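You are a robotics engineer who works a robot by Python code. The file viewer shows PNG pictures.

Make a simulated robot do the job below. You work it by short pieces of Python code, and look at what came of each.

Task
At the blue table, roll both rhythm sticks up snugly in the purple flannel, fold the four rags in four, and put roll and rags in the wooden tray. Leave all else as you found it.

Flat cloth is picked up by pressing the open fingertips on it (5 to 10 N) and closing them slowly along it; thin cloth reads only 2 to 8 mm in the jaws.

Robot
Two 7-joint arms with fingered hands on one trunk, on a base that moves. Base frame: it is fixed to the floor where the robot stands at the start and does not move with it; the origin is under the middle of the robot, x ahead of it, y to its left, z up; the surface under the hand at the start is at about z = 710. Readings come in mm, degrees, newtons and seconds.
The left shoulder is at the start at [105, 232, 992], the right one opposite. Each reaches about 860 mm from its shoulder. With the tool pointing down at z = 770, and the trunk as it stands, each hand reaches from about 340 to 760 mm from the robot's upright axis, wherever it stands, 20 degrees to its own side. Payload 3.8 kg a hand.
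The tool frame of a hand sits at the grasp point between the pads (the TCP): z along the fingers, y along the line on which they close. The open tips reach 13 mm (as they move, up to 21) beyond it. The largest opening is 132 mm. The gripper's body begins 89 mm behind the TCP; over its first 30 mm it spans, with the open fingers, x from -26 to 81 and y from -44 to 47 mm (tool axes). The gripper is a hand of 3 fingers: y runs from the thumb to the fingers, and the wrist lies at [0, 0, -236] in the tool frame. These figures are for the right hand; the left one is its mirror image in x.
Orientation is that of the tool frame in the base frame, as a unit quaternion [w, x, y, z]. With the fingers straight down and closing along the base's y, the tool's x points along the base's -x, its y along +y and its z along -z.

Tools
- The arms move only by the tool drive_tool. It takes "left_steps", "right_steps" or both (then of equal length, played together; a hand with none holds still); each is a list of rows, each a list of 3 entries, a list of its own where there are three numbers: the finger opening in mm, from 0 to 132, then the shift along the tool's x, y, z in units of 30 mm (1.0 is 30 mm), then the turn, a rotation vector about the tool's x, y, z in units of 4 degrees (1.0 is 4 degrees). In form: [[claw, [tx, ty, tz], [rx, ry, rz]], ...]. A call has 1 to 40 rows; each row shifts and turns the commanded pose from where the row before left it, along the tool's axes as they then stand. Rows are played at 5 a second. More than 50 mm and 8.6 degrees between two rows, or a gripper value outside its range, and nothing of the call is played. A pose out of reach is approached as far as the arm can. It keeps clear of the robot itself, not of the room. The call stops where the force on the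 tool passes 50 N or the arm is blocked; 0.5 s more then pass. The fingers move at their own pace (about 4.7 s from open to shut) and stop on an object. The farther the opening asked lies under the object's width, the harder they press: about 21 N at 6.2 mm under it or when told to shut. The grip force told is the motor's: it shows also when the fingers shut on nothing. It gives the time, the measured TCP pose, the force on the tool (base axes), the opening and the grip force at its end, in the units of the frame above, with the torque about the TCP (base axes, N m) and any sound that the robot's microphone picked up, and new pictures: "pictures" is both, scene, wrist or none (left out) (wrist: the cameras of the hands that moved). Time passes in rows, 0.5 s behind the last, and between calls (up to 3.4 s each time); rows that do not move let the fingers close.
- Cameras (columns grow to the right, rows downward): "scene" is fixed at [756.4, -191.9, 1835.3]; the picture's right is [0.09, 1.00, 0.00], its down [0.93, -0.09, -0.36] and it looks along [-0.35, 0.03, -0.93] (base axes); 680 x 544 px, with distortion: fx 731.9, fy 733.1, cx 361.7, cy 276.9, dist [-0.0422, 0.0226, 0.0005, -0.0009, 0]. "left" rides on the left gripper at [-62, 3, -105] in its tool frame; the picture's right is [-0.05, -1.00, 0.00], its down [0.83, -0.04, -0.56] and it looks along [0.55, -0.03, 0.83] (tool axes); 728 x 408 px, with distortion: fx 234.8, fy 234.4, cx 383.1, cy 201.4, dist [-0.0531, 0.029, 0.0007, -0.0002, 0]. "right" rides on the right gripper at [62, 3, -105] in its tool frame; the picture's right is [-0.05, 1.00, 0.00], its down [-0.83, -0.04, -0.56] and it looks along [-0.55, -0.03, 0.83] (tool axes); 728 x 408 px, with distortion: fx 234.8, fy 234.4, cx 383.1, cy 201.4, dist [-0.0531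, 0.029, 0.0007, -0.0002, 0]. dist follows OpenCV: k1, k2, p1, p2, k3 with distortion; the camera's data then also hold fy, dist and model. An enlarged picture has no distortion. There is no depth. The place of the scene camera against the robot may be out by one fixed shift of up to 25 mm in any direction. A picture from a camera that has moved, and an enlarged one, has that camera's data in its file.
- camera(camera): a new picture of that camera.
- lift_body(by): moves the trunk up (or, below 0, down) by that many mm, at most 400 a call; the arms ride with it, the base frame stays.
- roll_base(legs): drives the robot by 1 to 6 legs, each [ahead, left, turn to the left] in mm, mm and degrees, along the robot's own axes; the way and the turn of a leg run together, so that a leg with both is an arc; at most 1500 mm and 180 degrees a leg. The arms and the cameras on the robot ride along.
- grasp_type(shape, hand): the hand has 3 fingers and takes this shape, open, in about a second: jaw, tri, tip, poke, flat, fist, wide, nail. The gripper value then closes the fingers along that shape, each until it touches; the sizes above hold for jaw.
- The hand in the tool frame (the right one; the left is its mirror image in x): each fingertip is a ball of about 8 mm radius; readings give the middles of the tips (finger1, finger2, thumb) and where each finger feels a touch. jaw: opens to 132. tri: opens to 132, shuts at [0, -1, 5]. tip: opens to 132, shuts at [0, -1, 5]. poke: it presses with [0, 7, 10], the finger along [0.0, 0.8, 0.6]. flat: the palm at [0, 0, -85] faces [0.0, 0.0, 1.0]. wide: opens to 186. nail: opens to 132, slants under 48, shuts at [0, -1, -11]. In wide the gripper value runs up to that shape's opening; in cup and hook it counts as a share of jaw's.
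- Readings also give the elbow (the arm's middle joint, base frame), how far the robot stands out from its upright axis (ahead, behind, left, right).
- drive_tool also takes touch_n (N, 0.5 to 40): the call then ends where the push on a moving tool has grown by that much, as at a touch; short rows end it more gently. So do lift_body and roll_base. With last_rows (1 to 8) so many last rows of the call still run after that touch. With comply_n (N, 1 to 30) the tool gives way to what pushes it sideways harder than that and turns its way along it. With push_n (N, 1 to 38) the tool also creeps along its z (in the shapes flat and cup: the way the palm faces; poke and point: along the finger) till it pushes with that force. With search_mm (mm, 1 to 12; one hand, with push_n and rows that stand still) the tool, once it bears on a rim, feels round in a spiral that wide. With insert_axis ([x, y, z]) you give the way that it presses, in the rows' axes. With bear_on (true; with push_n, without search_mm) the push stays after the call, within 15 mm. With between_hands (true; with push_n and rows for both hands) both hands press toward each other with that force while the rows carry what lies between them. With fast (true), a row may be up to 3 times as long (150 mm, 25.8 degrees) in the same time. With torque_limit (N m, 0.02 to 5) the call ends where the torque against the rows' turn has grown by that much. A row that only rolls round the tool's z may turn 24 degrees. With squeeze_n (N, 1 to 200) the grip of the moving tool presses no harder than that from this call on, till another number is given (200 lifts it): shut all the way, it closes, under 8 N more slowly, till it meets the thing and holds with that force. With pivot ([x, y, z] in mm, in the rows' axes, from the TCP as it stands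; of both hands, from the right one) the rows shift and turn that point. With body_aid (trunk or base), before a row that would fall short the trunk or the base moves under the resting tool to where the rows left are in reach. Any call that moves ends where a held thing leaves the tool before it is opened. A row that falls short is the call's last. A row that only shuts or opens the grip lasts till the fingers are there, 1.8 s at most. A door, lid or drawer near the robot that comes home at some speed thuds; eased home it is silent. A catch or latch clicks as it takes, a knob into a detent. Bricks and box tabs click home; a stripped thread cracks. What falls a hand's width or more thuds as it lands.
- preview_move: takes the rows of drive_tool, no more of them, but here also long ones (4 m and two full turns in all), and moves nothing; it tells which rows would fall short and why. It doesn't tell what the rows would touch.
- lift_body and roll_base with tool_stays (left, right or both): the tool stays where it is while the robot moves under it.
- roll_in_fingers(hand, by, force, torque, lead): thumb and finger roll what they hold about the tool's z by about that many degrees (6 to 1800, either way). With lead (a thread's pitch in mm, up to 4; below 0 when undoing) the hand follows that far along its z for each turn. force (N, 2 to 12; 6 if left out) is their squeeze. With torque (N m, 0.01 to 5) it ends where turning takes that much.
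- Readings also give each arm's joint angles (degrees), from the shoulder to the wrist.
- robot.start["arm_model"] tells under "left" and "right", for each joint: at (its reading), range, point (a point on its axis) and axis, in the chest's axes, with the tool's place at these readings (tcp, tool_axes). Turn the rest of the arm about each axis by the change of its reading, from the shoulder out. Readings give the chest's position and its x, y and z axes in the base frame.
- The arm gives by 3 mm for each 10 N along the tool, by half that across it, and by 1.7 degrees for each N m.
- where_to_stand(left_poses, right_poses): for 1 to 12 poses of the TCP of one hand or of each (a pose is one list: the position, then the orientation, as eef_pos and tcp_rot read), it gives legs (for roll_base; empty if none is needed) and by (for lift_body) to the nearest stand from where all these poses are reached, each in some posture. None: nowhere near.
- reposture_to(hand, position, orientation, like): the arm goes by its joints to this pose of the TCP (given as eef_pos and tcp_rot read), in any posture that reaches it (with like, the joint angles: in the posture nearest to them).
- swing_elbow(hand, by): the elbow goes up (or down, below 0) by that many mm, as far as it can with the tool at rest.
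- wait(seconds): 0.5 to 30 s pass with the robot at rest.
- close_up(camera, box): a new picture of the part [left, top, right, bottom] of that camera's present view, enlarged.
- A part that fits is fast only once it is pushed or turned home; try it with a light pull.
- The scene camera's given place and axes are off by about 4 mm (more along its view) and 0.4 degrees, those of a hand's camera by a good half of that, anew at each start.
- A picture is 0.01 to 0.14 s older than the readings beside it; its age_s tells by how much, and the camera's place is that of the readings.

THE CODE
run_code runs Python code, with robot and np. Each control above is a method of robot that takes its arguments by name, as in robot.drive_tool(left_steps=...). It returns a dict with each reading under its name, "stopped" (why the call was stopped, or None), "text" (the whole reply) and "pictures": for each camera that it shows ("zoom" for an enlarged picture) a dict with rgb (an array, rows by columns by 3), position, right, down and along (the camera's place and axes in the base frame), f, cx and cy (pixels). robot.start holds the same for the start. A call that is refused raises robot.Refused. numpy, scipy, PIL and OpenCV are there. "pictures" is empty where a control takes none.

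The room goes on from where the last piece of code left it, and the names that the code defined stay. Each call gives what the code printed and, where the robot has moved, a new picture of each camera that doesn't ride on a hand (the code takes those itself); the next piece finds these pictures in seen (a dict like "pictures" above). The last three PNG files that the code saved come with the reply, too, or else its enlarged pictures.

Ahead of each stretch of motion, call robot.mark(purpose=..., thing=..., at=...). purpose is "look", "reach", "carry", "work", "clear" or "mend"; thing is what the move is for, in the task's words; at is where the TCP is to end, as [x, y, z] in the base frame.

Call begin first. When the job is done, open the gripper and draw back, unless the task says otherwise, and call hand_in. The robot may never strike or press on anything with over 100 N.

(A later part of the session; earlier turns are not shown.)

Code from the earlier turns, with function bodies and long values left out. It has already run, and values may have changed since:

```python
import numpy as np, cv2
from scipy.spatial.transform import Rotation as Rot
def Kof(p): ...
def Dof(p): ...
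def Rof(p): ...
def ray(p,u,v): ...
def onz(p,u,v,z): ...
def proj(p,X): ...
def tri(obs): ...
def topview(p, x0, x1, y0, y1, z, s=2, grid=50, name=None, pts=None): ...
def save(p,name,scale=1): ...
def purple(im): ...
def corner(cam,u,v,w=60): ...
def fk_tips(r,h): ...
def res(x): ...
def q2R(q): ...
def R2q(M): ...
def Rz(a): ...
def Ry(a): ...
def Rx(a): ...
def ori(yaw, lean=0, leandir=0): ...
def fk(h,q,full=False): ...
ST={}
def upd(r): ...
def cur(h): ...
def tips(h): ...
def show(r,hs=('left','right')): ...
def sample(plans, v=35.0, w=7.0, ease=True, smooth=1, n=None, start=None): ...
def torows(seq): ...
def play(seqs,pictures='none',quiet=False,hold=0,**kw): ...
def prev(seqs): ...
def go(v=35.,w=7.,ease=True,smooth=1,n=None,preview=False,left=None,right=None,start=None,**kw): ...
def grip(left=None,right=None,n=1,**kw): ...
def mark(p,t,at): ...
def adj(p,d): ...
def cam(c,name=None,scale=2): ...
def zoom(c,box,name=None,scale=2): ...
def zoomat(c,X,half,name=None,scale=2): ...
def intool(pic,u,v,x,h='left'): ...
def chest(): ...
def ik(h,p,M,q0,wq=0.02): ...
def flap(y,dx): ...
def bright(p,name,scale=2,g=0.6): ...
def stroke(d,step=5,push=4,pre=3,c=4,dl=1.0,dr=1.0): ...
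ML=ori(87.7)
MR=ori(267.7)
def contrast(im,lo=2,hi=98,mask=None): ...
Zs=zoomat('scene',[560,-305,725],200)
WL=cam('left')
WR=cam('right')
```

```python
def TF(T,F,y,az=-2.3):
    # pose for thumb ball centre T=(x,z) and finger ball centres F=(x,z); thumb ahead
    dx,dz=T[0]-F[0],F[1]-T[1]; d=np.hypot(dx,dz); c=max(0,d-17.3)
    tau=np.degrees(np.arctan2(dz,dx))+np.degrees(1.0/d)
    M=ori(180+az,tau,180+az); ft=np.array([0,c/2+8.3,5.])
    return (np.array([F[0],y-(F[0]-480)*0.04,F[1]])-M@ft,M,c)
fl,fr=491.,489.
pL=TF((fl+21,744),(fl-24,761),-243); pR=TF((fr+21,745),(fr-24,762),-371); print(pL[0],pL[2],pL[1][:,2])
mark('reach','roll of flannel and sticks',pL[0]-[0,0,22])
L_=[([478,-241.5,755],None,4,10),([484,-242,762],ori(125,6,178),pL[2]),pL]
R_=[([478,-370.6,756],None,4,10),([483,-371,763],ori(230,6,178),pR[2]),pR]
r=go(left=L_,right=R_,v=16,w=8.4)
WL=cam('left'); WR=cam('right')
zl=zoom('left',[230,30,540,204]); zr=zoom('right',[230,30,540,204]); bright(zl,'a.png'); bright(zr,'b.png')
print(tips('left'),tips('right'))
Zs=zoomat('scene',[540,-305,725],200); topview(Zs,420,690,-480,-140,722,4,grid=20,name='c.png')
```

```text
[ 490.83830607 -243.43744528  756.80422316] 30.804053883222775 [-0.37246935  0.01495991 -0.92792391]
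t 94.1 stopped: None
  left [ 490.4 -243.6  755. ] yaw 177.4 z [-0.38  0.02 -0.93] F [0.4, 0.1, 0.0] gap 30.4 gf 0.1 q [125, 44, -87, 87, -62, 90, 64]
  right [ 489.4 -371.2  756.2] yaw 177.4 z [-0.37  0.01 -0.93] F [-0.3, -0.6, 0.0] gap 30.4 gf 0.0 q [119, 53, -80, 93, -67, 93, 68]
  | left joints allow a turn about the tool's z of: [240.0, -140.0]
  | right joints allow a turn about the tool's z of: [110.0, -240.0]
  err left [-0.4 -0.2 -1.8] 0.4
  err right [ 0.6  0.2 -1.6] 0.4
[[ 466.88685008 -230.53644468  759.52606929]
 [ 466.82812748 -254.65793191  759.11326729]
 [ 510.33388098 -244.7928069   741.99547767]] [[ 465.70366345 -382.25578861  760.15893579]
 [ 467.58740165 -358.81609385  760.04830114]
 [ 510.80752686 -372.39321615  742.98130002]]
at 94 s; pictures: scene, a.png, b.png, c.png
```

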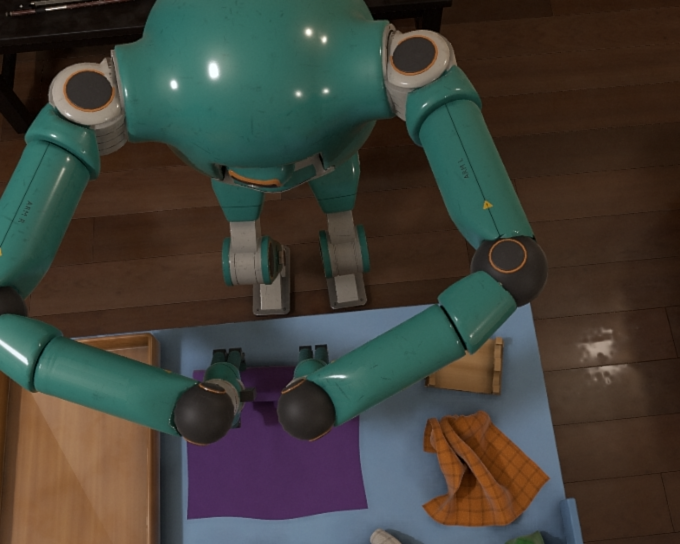

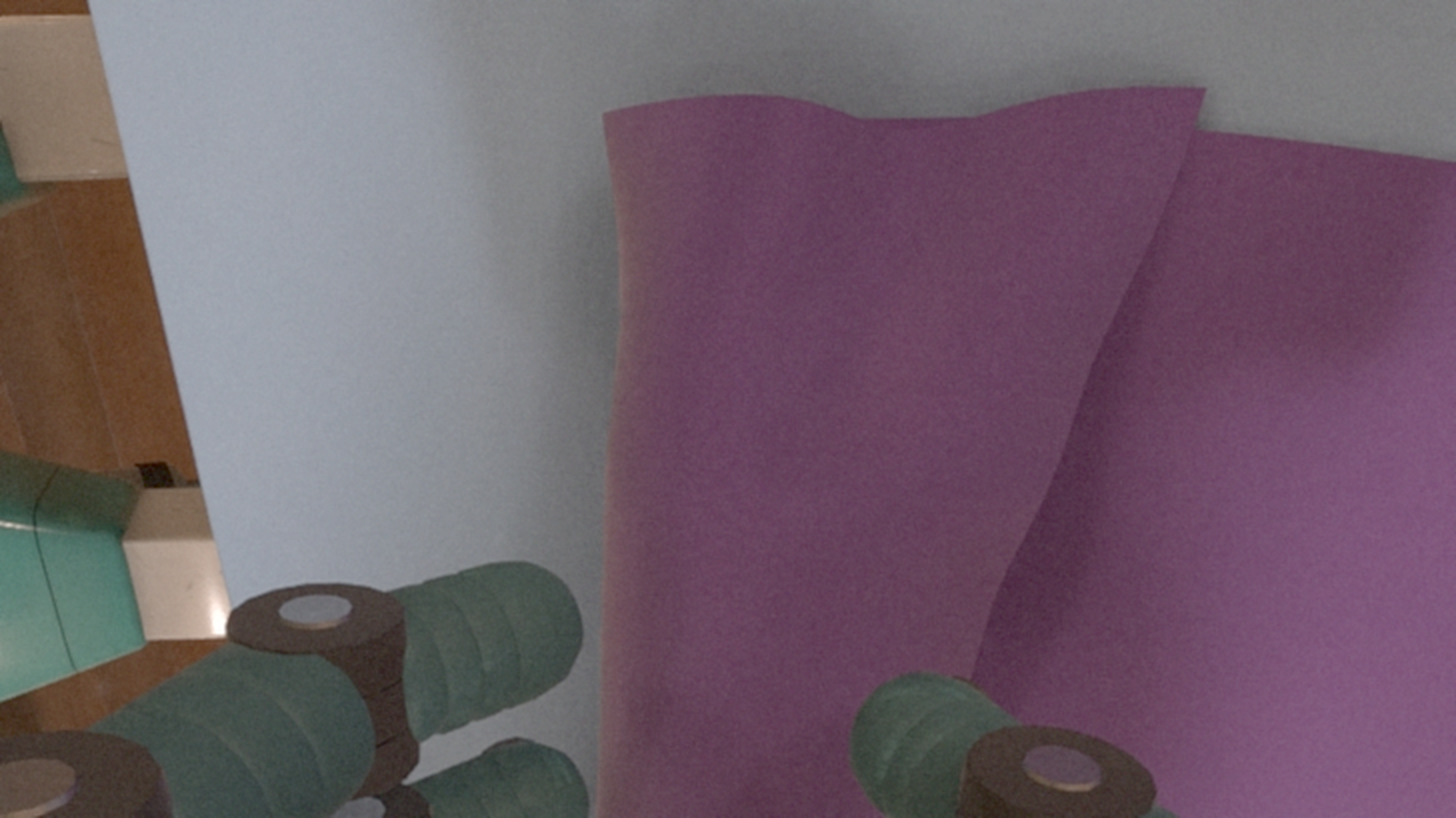

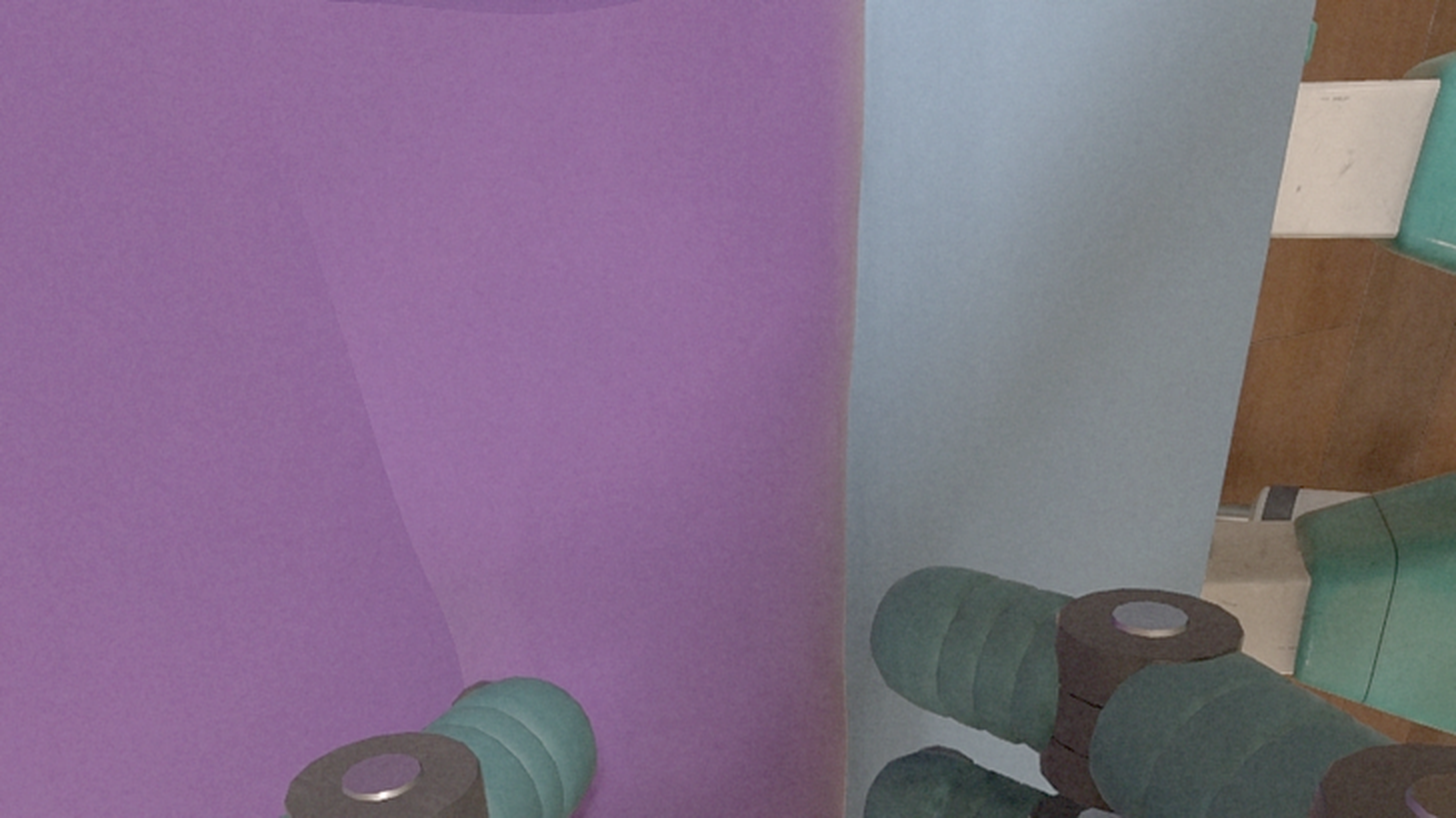

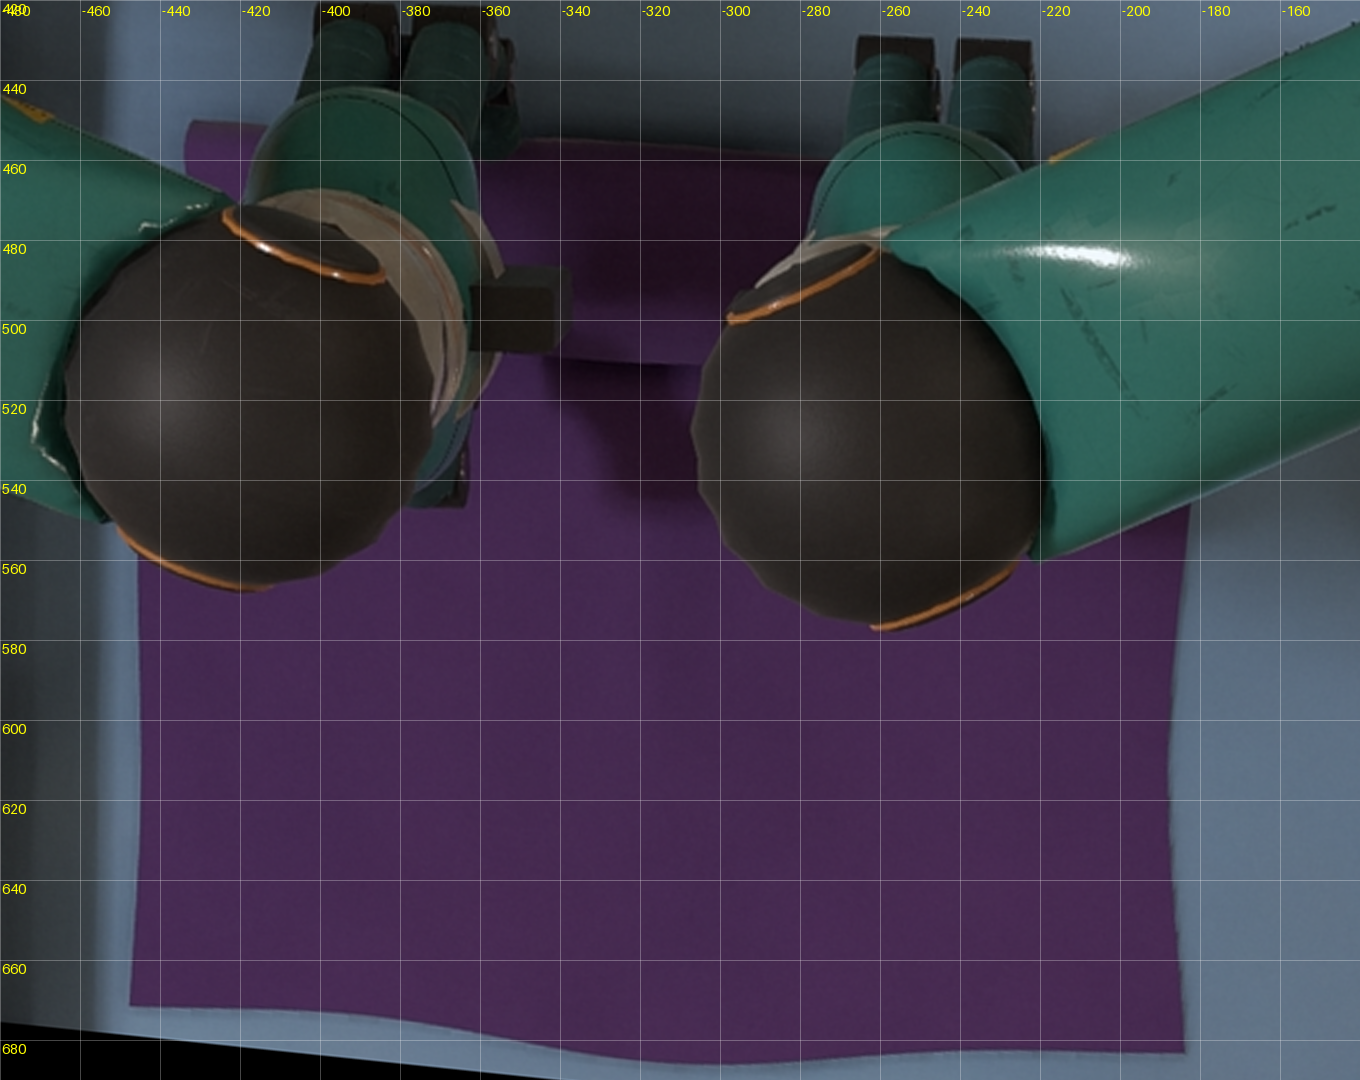

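```python
def tangent_x(p,u,v,zc,rad,side):
    o,d=ray(p,u,v); a=np.array([np.sin(np.radians(2.5)),np.cos(np.radians(2.5)),0]); n=np.cross(a,d); n/=np.linalg.norm(n)
    if n[0]*side<0: n=-n
    Pp=o+d*(zc-o[2])/d[2]; return (Pp+np.array([rad/n[0],0,0])).round(1)
print('left rear centre',tangent_x(zl,604/2,600/2,719.6,11.2,1),tangent_x(zl,598/2,790/2,719.6,11.2,1),'edge',onz(zl,980/2,650/2,724).round(1))
print('right rear centre',tangent_x(zr,845/2,600/2,720.6,11.2,1),tangent_x(zr,847/2,790/2,720.6,11.2,1),'edge',onz(zr,460/2,650/2,725).round(1))
```

```text
left rear centre [ 471.3 -244.   719.6] [ 468.4 -277.9  719.6] edge [ 514.6 -240.   724. ]
right rear centre [ 468.4 -368.2  720.6] [ 469.1 -334.4  720.6] edge [ 512.3 -377.1  725. ]
at 94 s; pictures: none, as the robot has not moved
```

```python
fl,fr=491.5,488.7
pL=TF((fl+20.3,722.3),(fl-23,737.3),-243); pR=TF((fr+20.3,723.3),(fr-23,738.3),-371); print(pL[2],pL[1][:,2])
mark('work','roll of flannel and sticks',pL[0])
r=go(left=[pL],right=[pR],v=5,hold=1)
print(tips('left').round(1),tips('right').round(1),ST['left_ft_torque'],ST['right_ft_torque'])
WL=cam('left'); WR=cam('right'); bright(WL,'a.png'); bright(WR,'b.png')
zl=zoomat('left',tips('right').mean(0),60); bright(zl,'c.png')
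```

```text
28.524556735444815 [-0.34759571  0.01396089 -0.93754057]
t 95.7 stopped: None
  left [ 491.5 -243.4  735.5] yaw 177.6 z [-0.35  0.01 -0.94] F [0.7, 0.0, 2.6] gap 28.6 gf 0.0 q [124, 44, -88, 88, -65, 87, 65]
  right [ 488.9 -371.3  736.1] yaw 177.8 z [-0.35  0.02 -0.94] F [0.3, -0.2, 1.9] gap 28.6 gf 0.0 q [117, 53, -81, 95, -69, 90, 68]
  | left joints allow a turn about the tool's z of: [240.0, -140.0]
  | right joints allow a turn about the tool's z of: [110.0, -240.0]
[[ 470.1 -230.3  738.6]
 [ 467.9 -254.5  739. ]
 [ 512.3 -243.2  722.8]] [[ 465.2 -382.5  739.5]
 [ 466.9 -359.1  738.8]
 [ 510.1 -372.8  724.3]] [-0.03, 0.06, -0.02] [0.05, 0.01, -0.02]
at 96 s; pictures: scene, a.png, b.png, c.png
```

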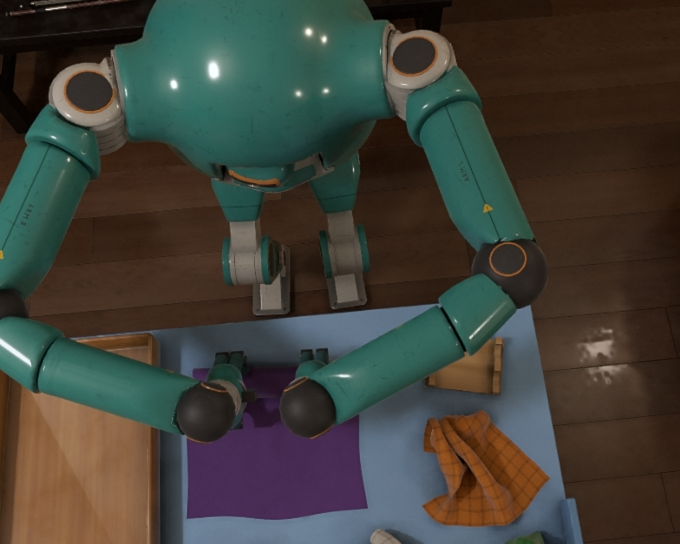

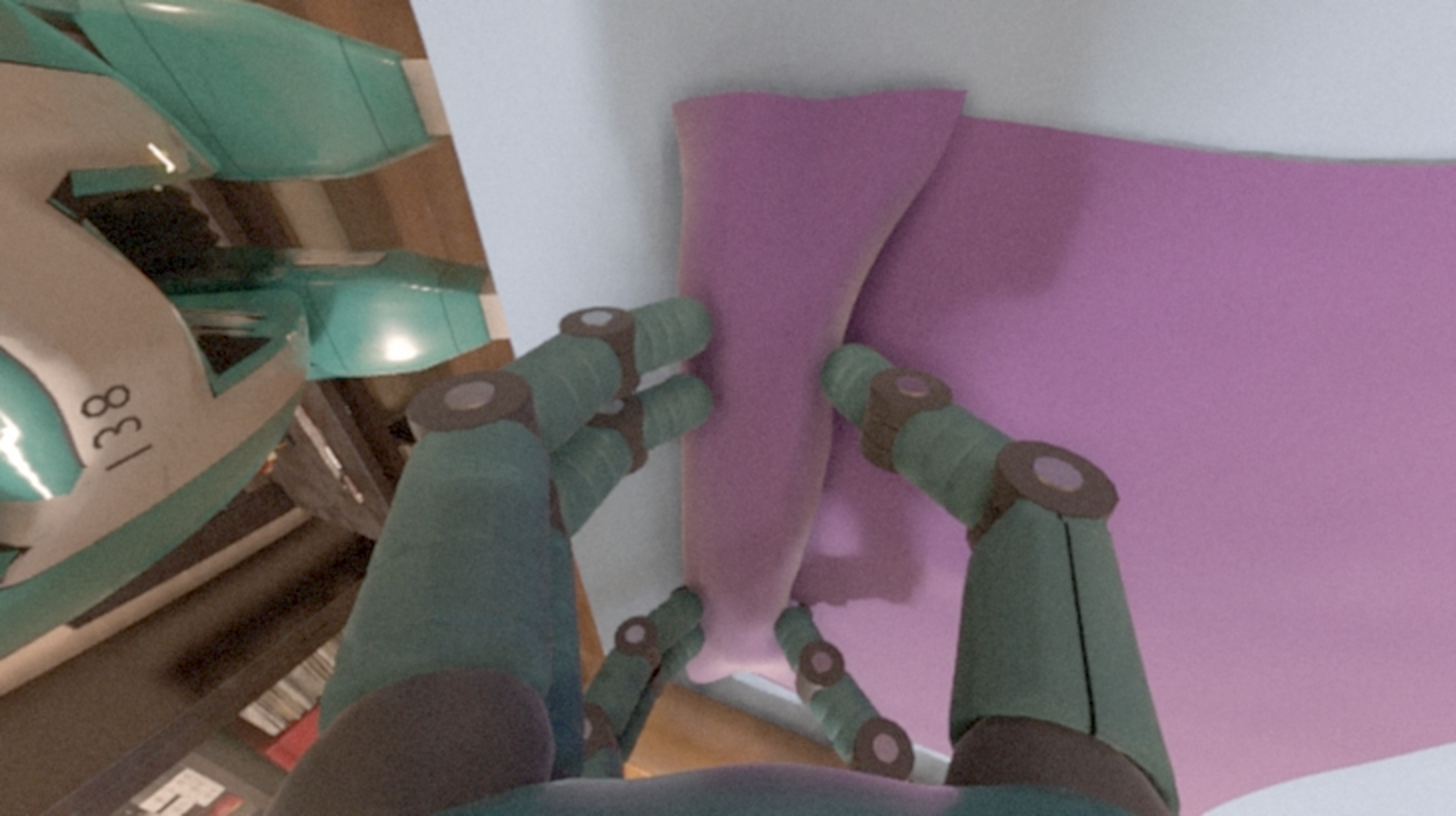

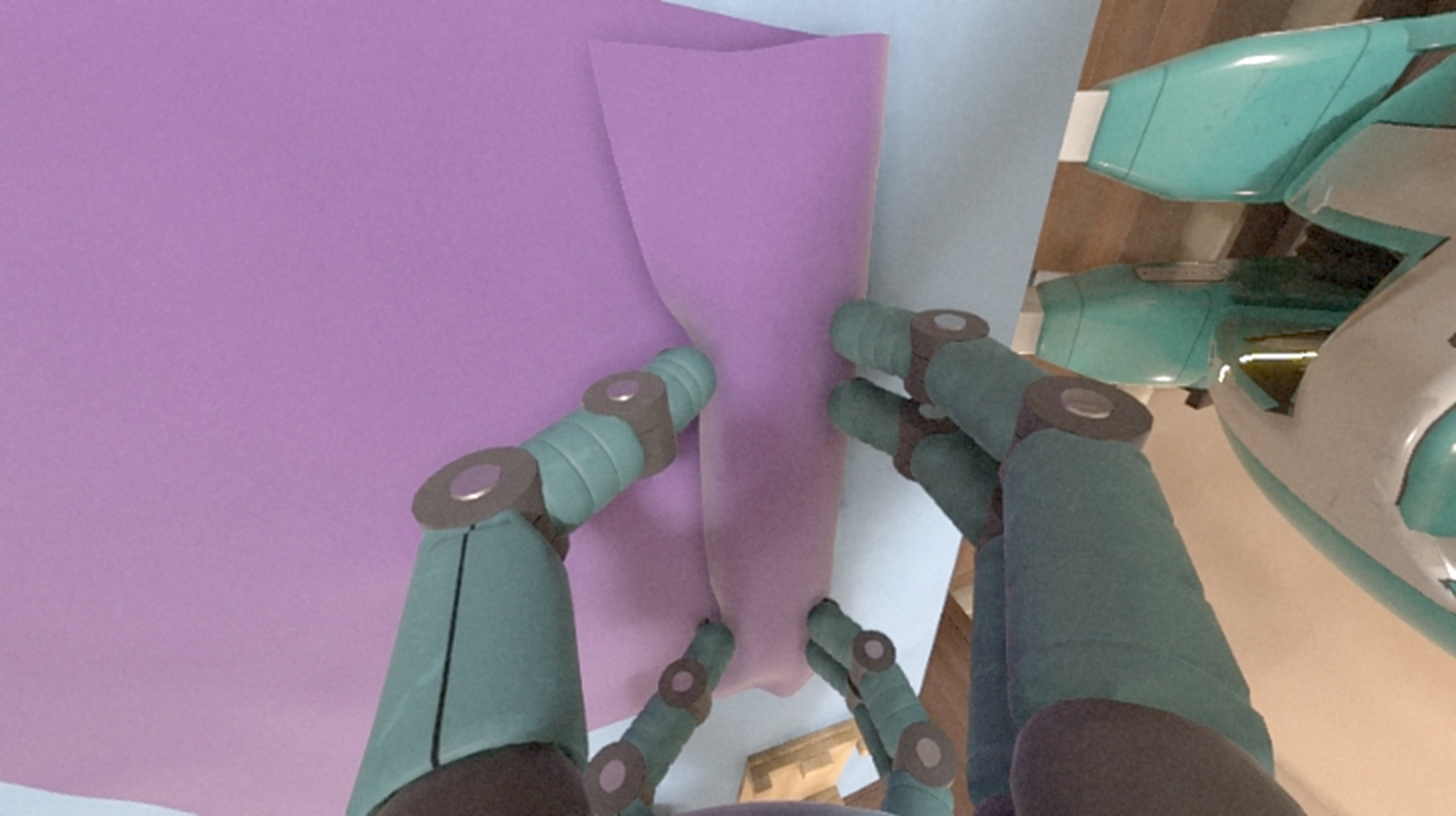

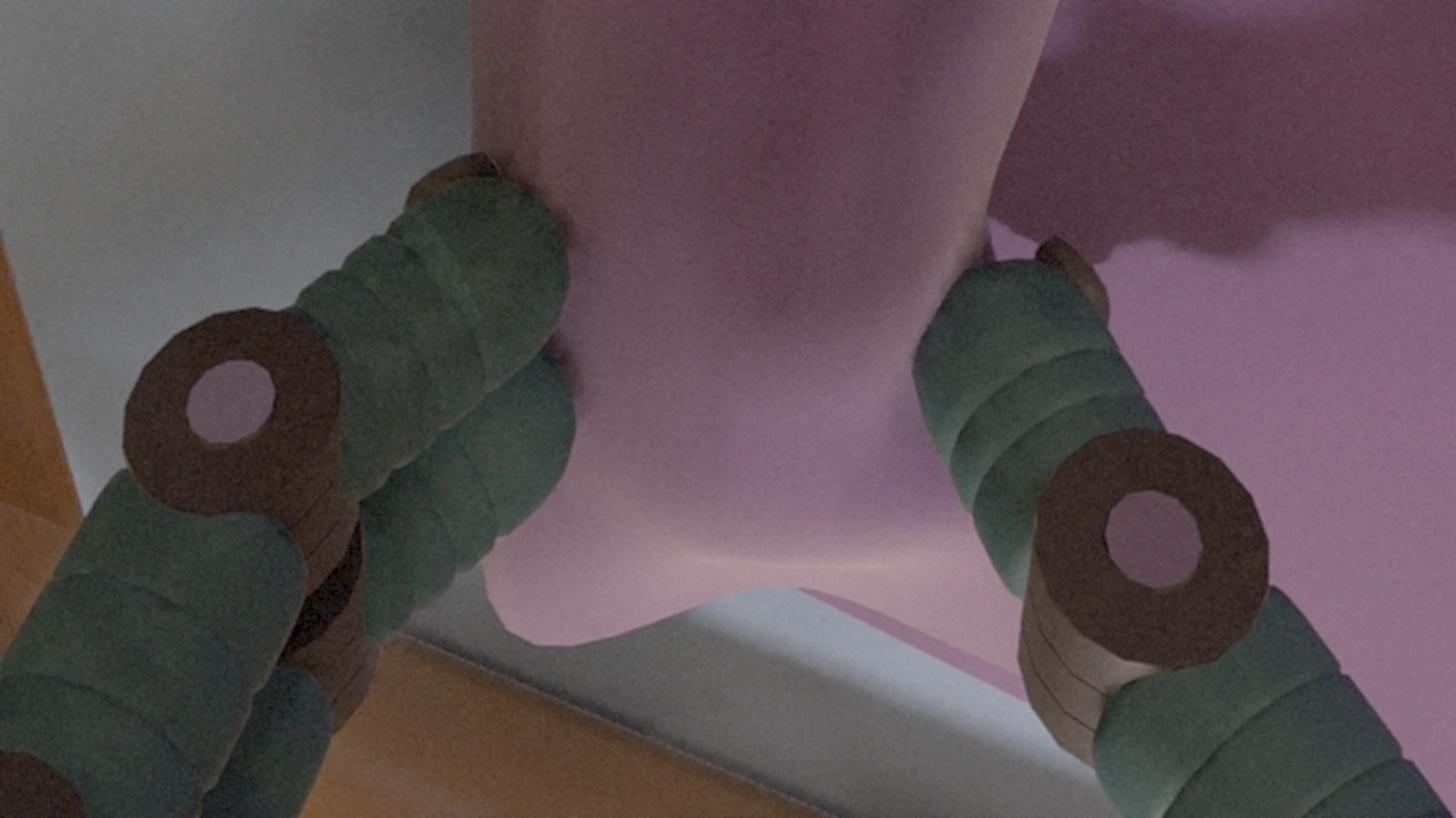

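```python
def tuck(a,f0,dz,y):
    rho=-3+a; dl=min(abs(rho),abs(rho-20)); zf=737.0+dz-0.6*(19.2-np.sqrt(19.2**2-dl**2))+(1.0 if a>16 else 0)
    return TF((f0+20.3+a+max(0,a-17),722.3+dz),(f0-23+2*a,zf),y)
As=[0,3.4,6.8,10.2,13.6,17]
sl=[tuck(a,fl,0,-243) for a in As]; sr=[tuck(a,fr,1,-371) for a in As]
sl[0]=pL; sr[0]=pR
def dbl(s):
    o=[s[0]]
    for a,b in zip(s[:-1],s[1:]):
        o.append(((a[0]+b[0])/2,a[1]@Rot.from_rotvec(Rot.from_matrix(a[1].T@b[1]).as_rotvec()/2).as_matrix(),a[2])); o.append(b)
    return o
print([round(s[2],1) for s in sl])
mark('work','roll of flannel and sticks',sl[-1][0])
r=play({'left':dbl(sl),'right':dbl(sr)},squeeze_n=3)
print(tips('left').round(1),tips('right').round(1))
WL=cam('left'); WR=cam('right'); bright(WL,'a.png'); bright(WR,'b.png')
zl=zoomat('left',tips('right').mean(0),60); bright(zl,'c.png')
```

```text
[np.float64(28.5), np.float64(25.2), np.float64(22.0), np.float64(18.6), np.float64(15.2), np.float64(13.0)]
t 98.2 stopped: None
  left [ 518.1 -244.6  734.1] yaw 177.9 z [-0.52  0.02 -0.85] F [0.7, 0.0, 0.0] gap 22.6 gf 2.6 q [121, 36, -88, 66, -59, 99, 53]
  right [ 514.1 -372.3  735.3] yaw 177.9 z [-0.53  0.03 -0.85] F [-0.3, -0.2, -0.1] gap 21.6 gf 2.9 q [116, 46, -81, 74, -62, 100, 57]
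  | left joints allow a turn about the tool's z of: [230.0, -140.0]
  | right joints allow a turn about the tool's z of: [140.0, -230.0]
[[ 502.  -232.   739.2]
 [ 501.1 -256.   739.5]
 [ 531.4 -244.7  722.3]] [[ 495.9 -383.3  740. ]
 [ 497.5 -358.9  741.9]
 [ 526.9 -372.7  723.4]]
at 98 s; pictures: scene, a.png, b.png, c.png
```

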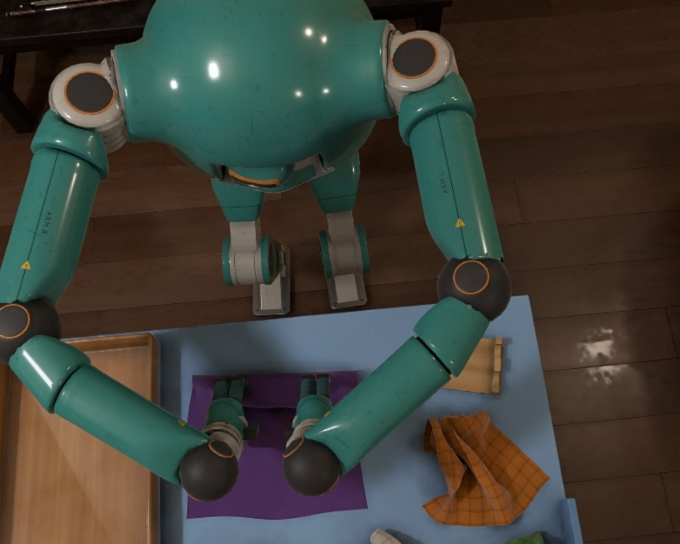

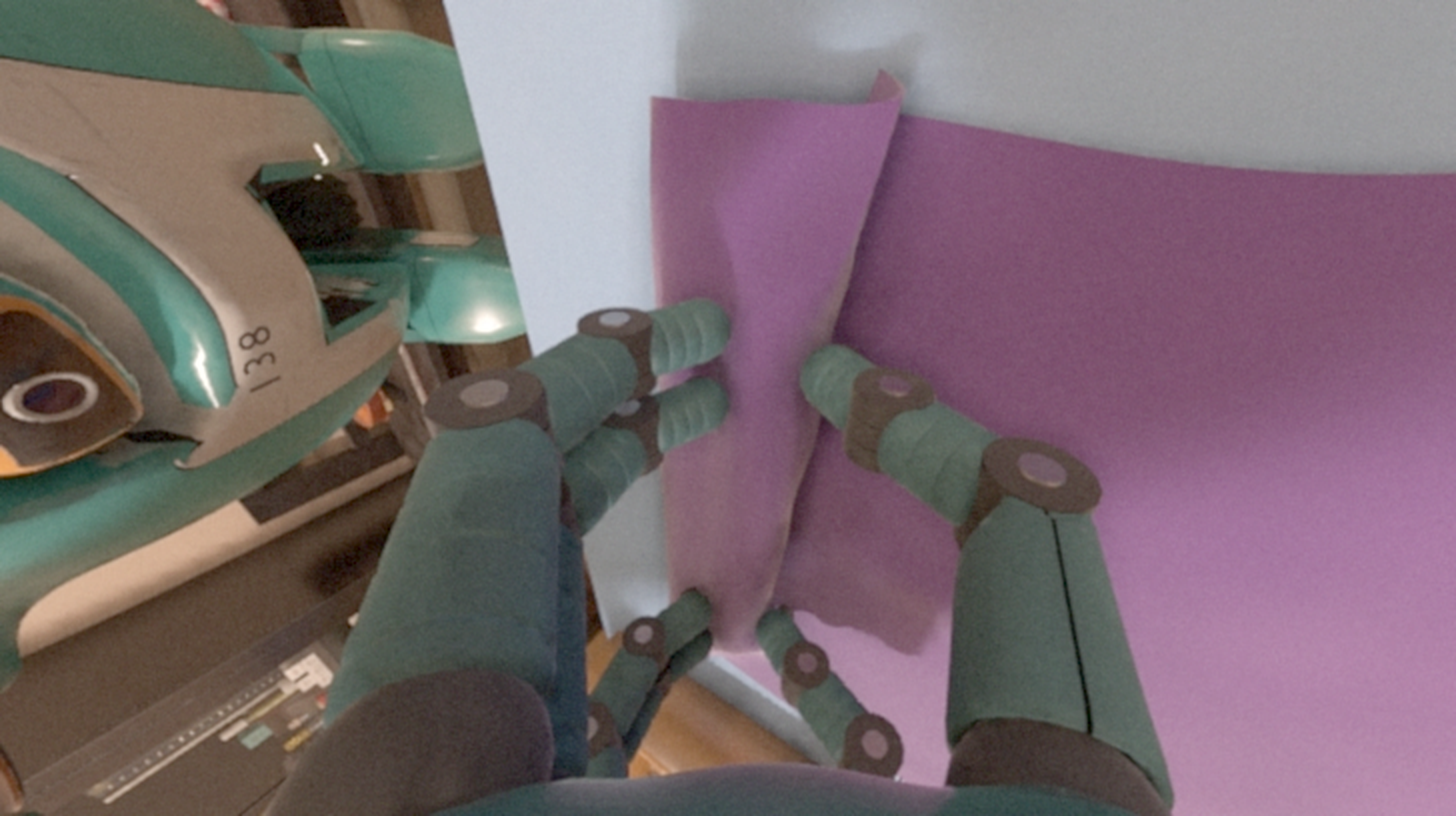

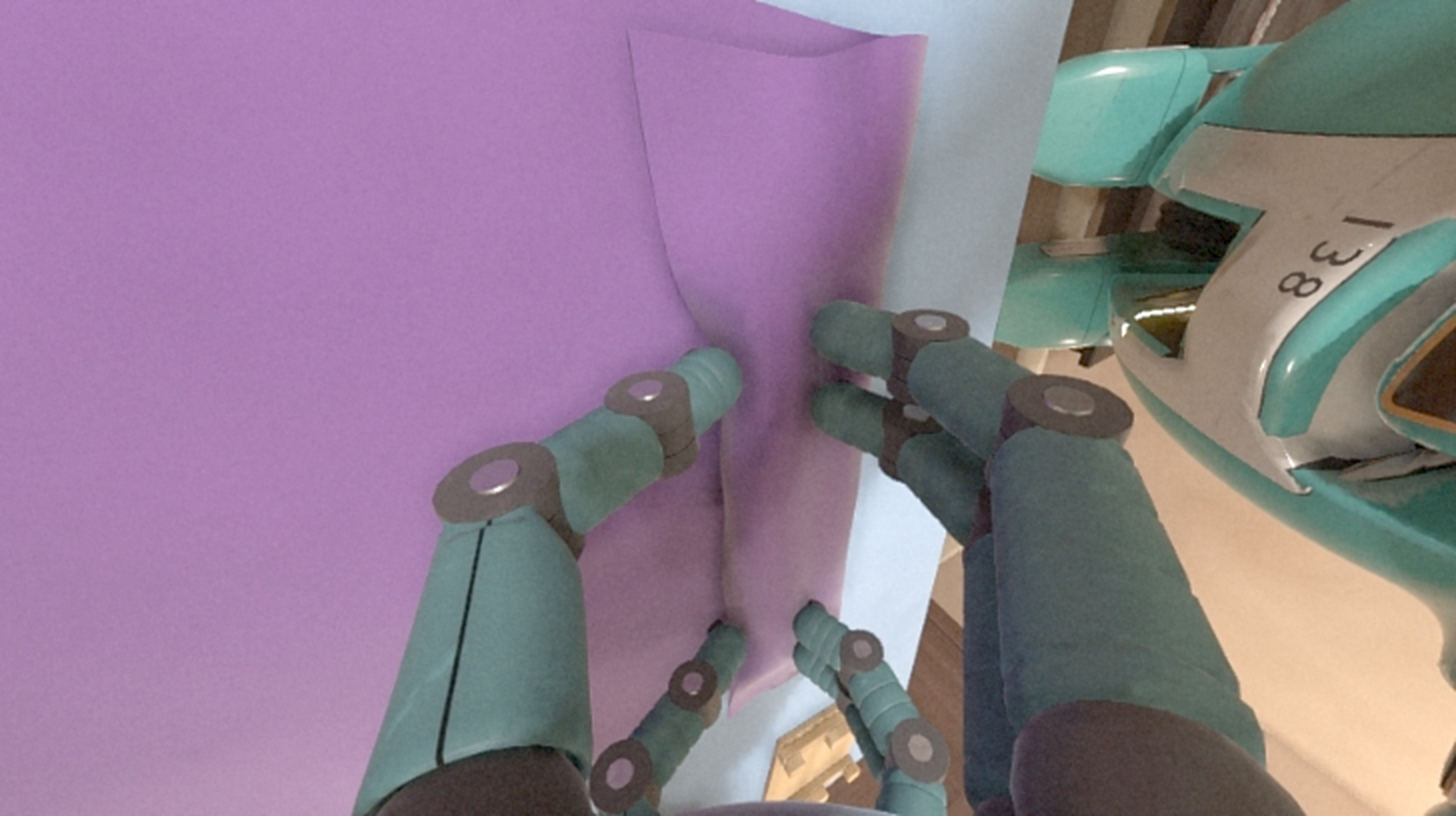

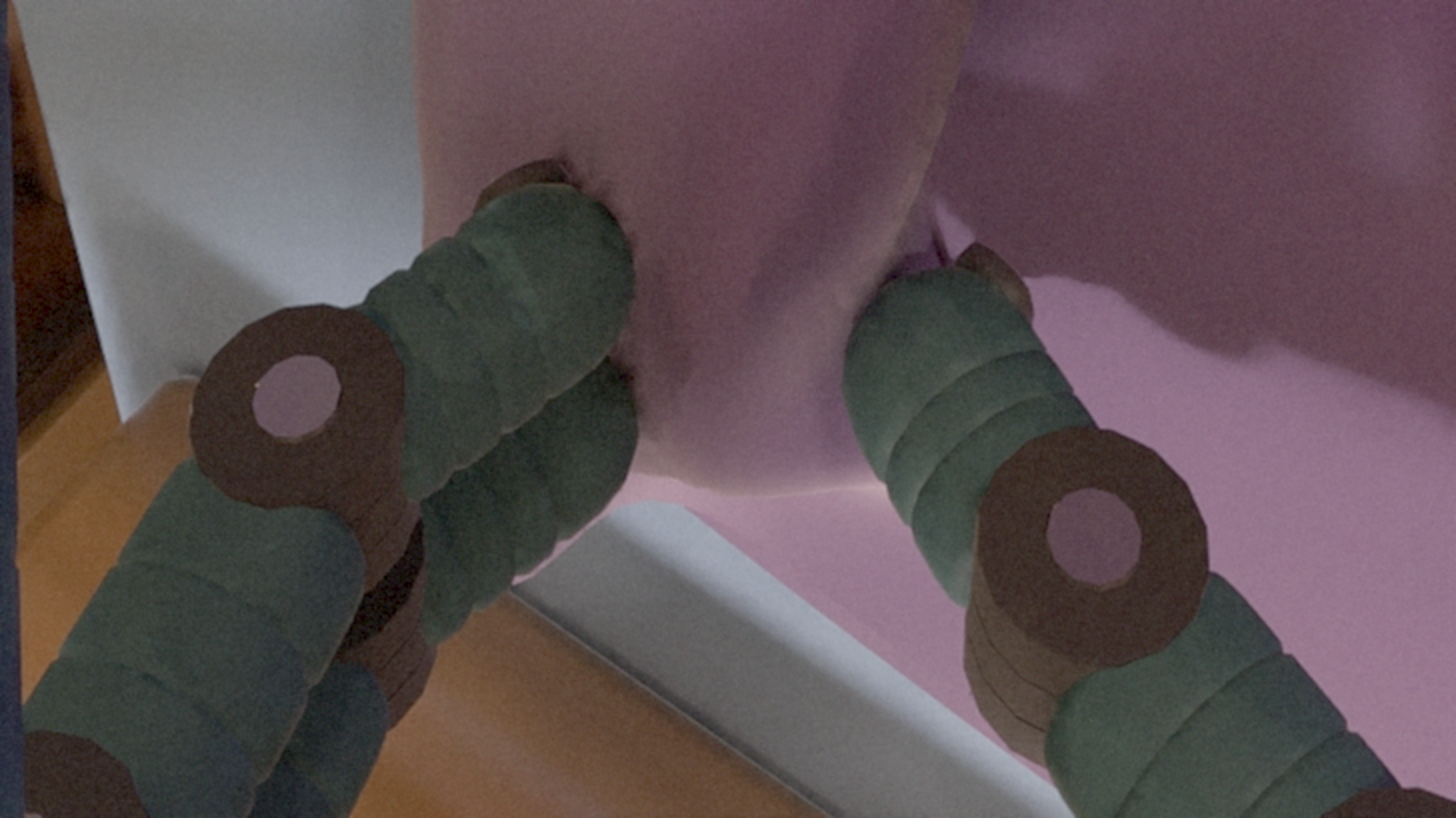

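```python
def st2(x0,dz,y):
    return [TF((x0+b+36,722.6+dz),(x0+b,z+dz),y) for b,z in [(3,737.2),(9,737.8),(15,738.3),(21,738.6),(27,738.3),(32,737.8)]]
mark('work','roll of flannel and sticks',[552,-246,734])
sl=[(cur('left')[0],cur('left')[1],22)]+st2(501,0,-243); sr=[(cur('right')[0],cur('right')[1],22)]+st2(497,1,-371)
sl=[(a,b,max(c,25)) for a,b,c in sl]; sr=[(a,b,max(c,25)) for a,b,c in sr]
r=play({'left':sl,'right':sr})
print(tips('left').round(1),tips('right').round(1))
WL=cam('left'); WR=cam('right'); bright(WL,'a.png'); bright(WR,'b.png')
Zs=zoomat('scene',[560,-305,725],200); topview(Zs,440,710,-480,-140,722,4,grid=20,name='c.png')
```

```text
t 99.9 stopped: None
  left [ 552.  -246.   734.5] yaw 177.7 z [-0.42  0.02 -0.91] F [0.0, -0.2, -0.1] gap 24.4 gf 0.1 q [124, 36, -89, 63, -62, 95, 51]
  right [ 549.  -373.8  735.2] yaw 178.0 z [-0.41  0.01 -0.91] F [-0.2, -0.4, 0.0] gap 25.9 gf 0.1 q [118, 45, -81, 72, -68, 98, 55]
  | left joints allow a turn about the tool's z of: [220.0, -140.0]
  | right joints allow a turn about the tool's z of: [120.0, -230.0]
[[ 532.4 -233.5  736.8]
 [ 530.3 -257.9  738.2]
 [ 568.8 -246.1  721.9]] [[ 527.9 -385.   739.2]
 [ 528.  -360.8  739.5]
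 [ 567.7 -374.9  722.5]]
at 100 s; pictures: scene, a.png, b.png, c.png
```

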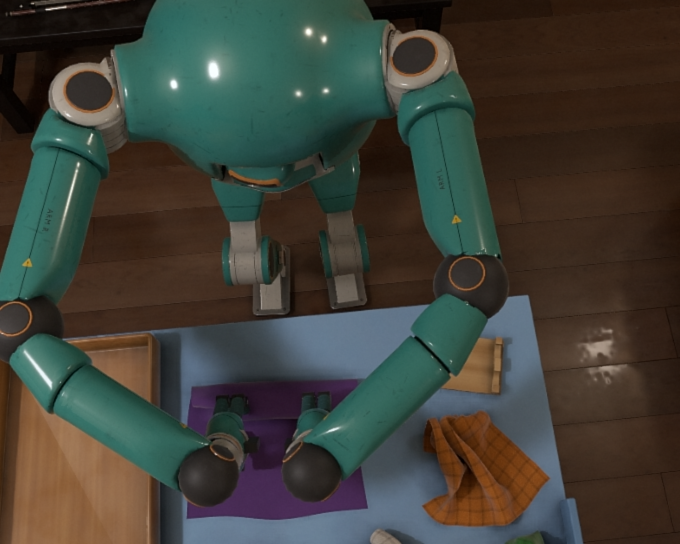

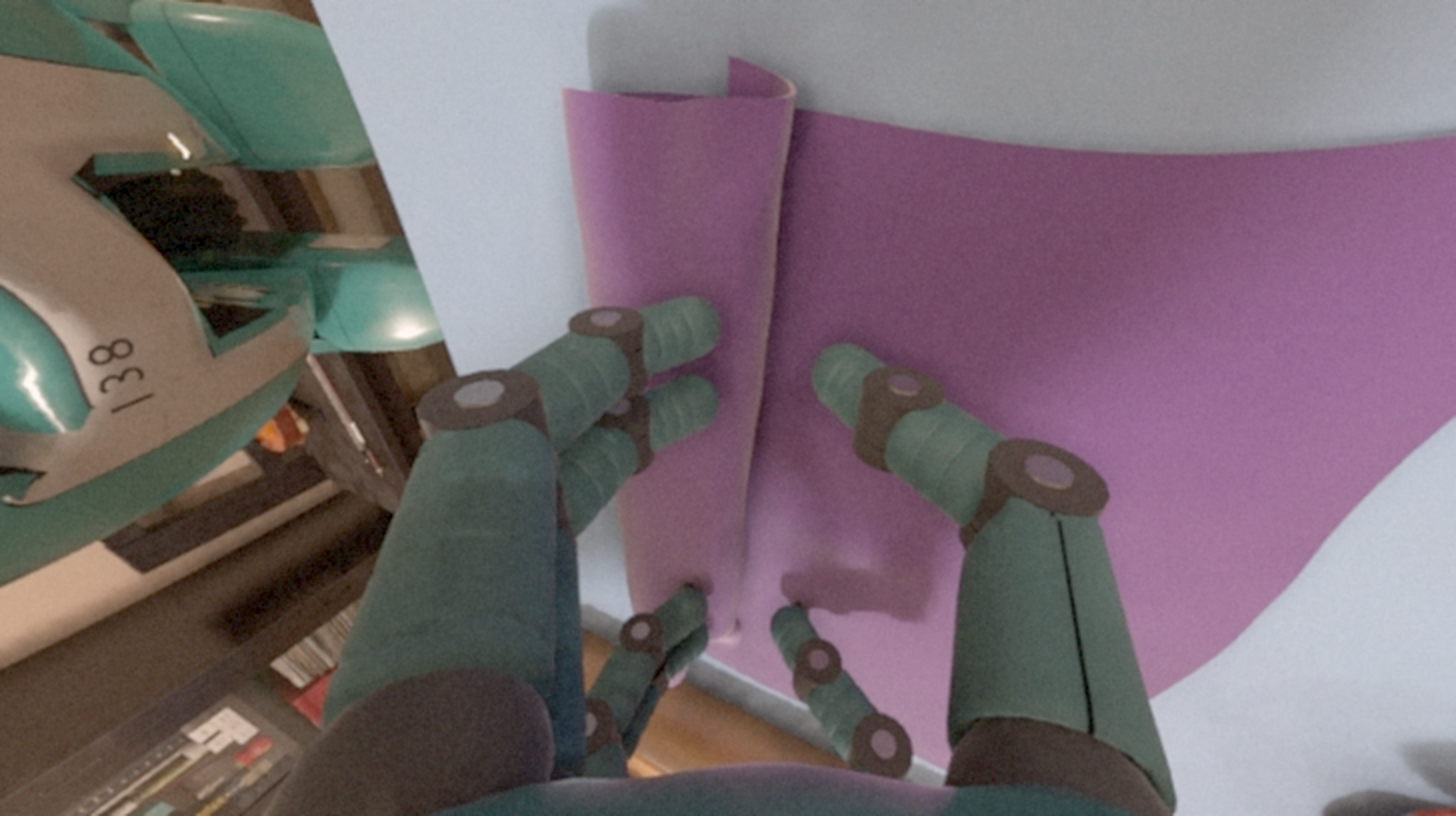

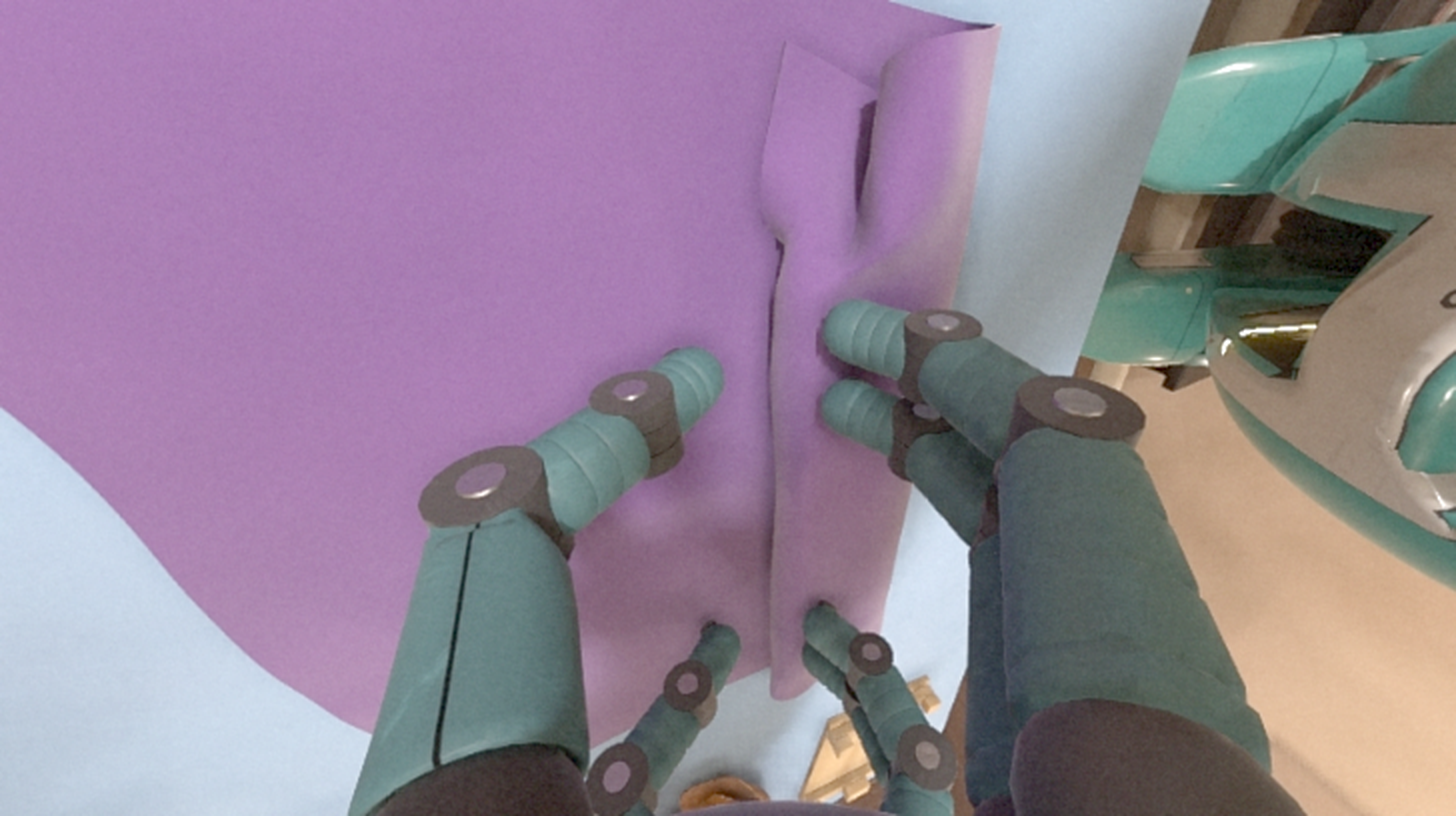

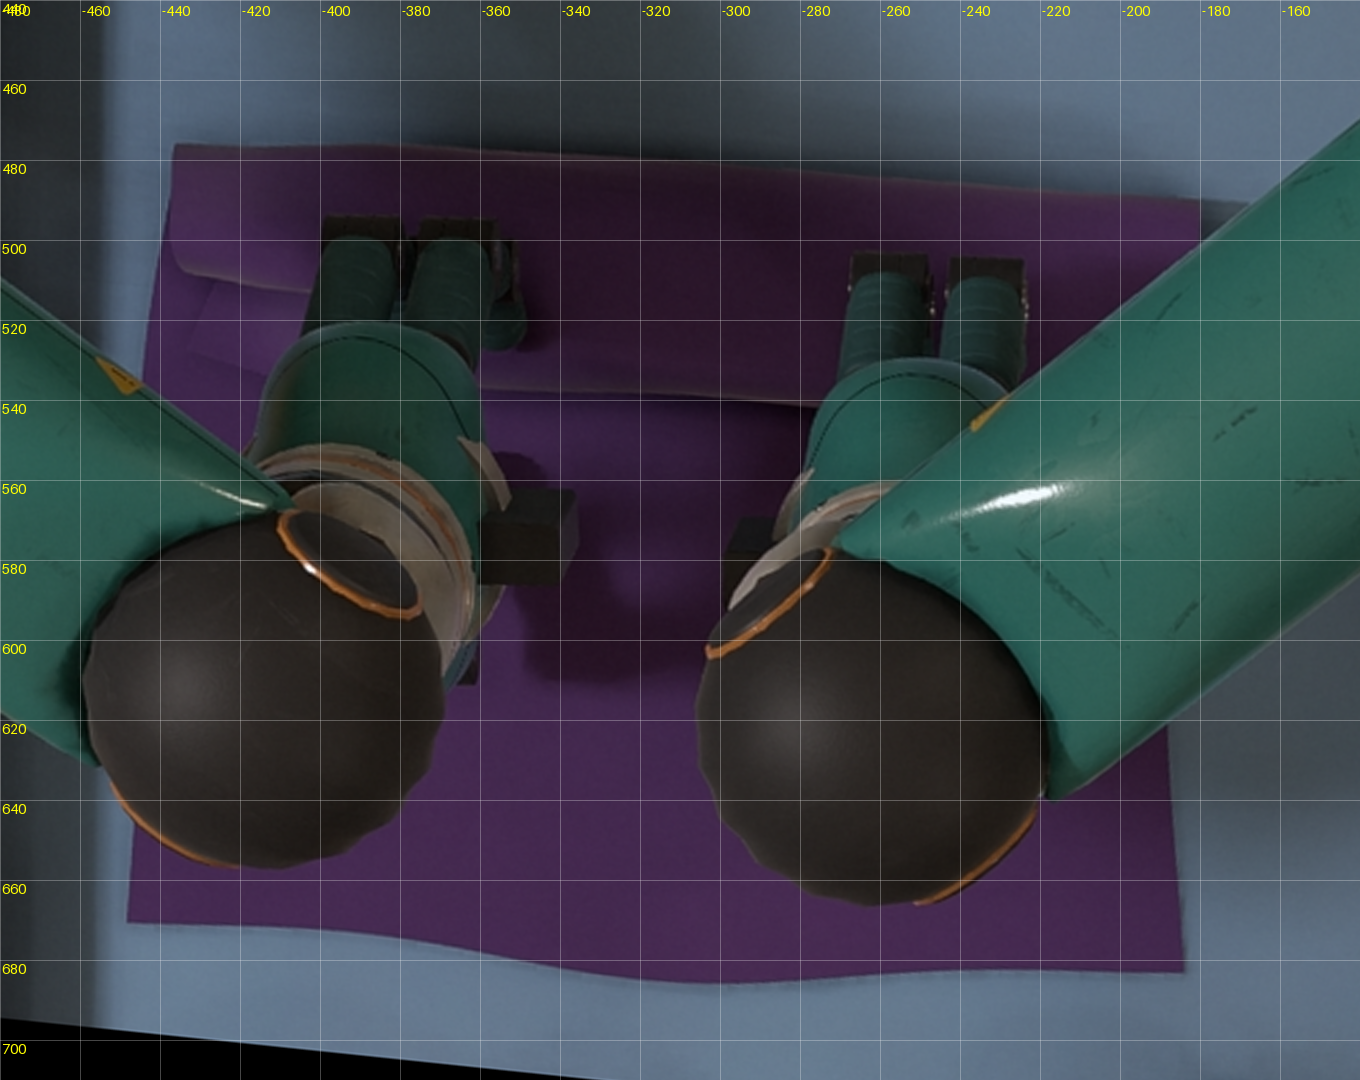

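```python
zr=zoom('right',[300,70,480,171]); bright(zr,'a.png')
zl=zoomat('left',[535,-350,718],50); bright(zl,'b.png')
zr2=zoomat('right',[540,-240,718],60); bright(zr2,'c.png')
```

```text
at 100 s; pictures: a.png, b.png, c.png
```

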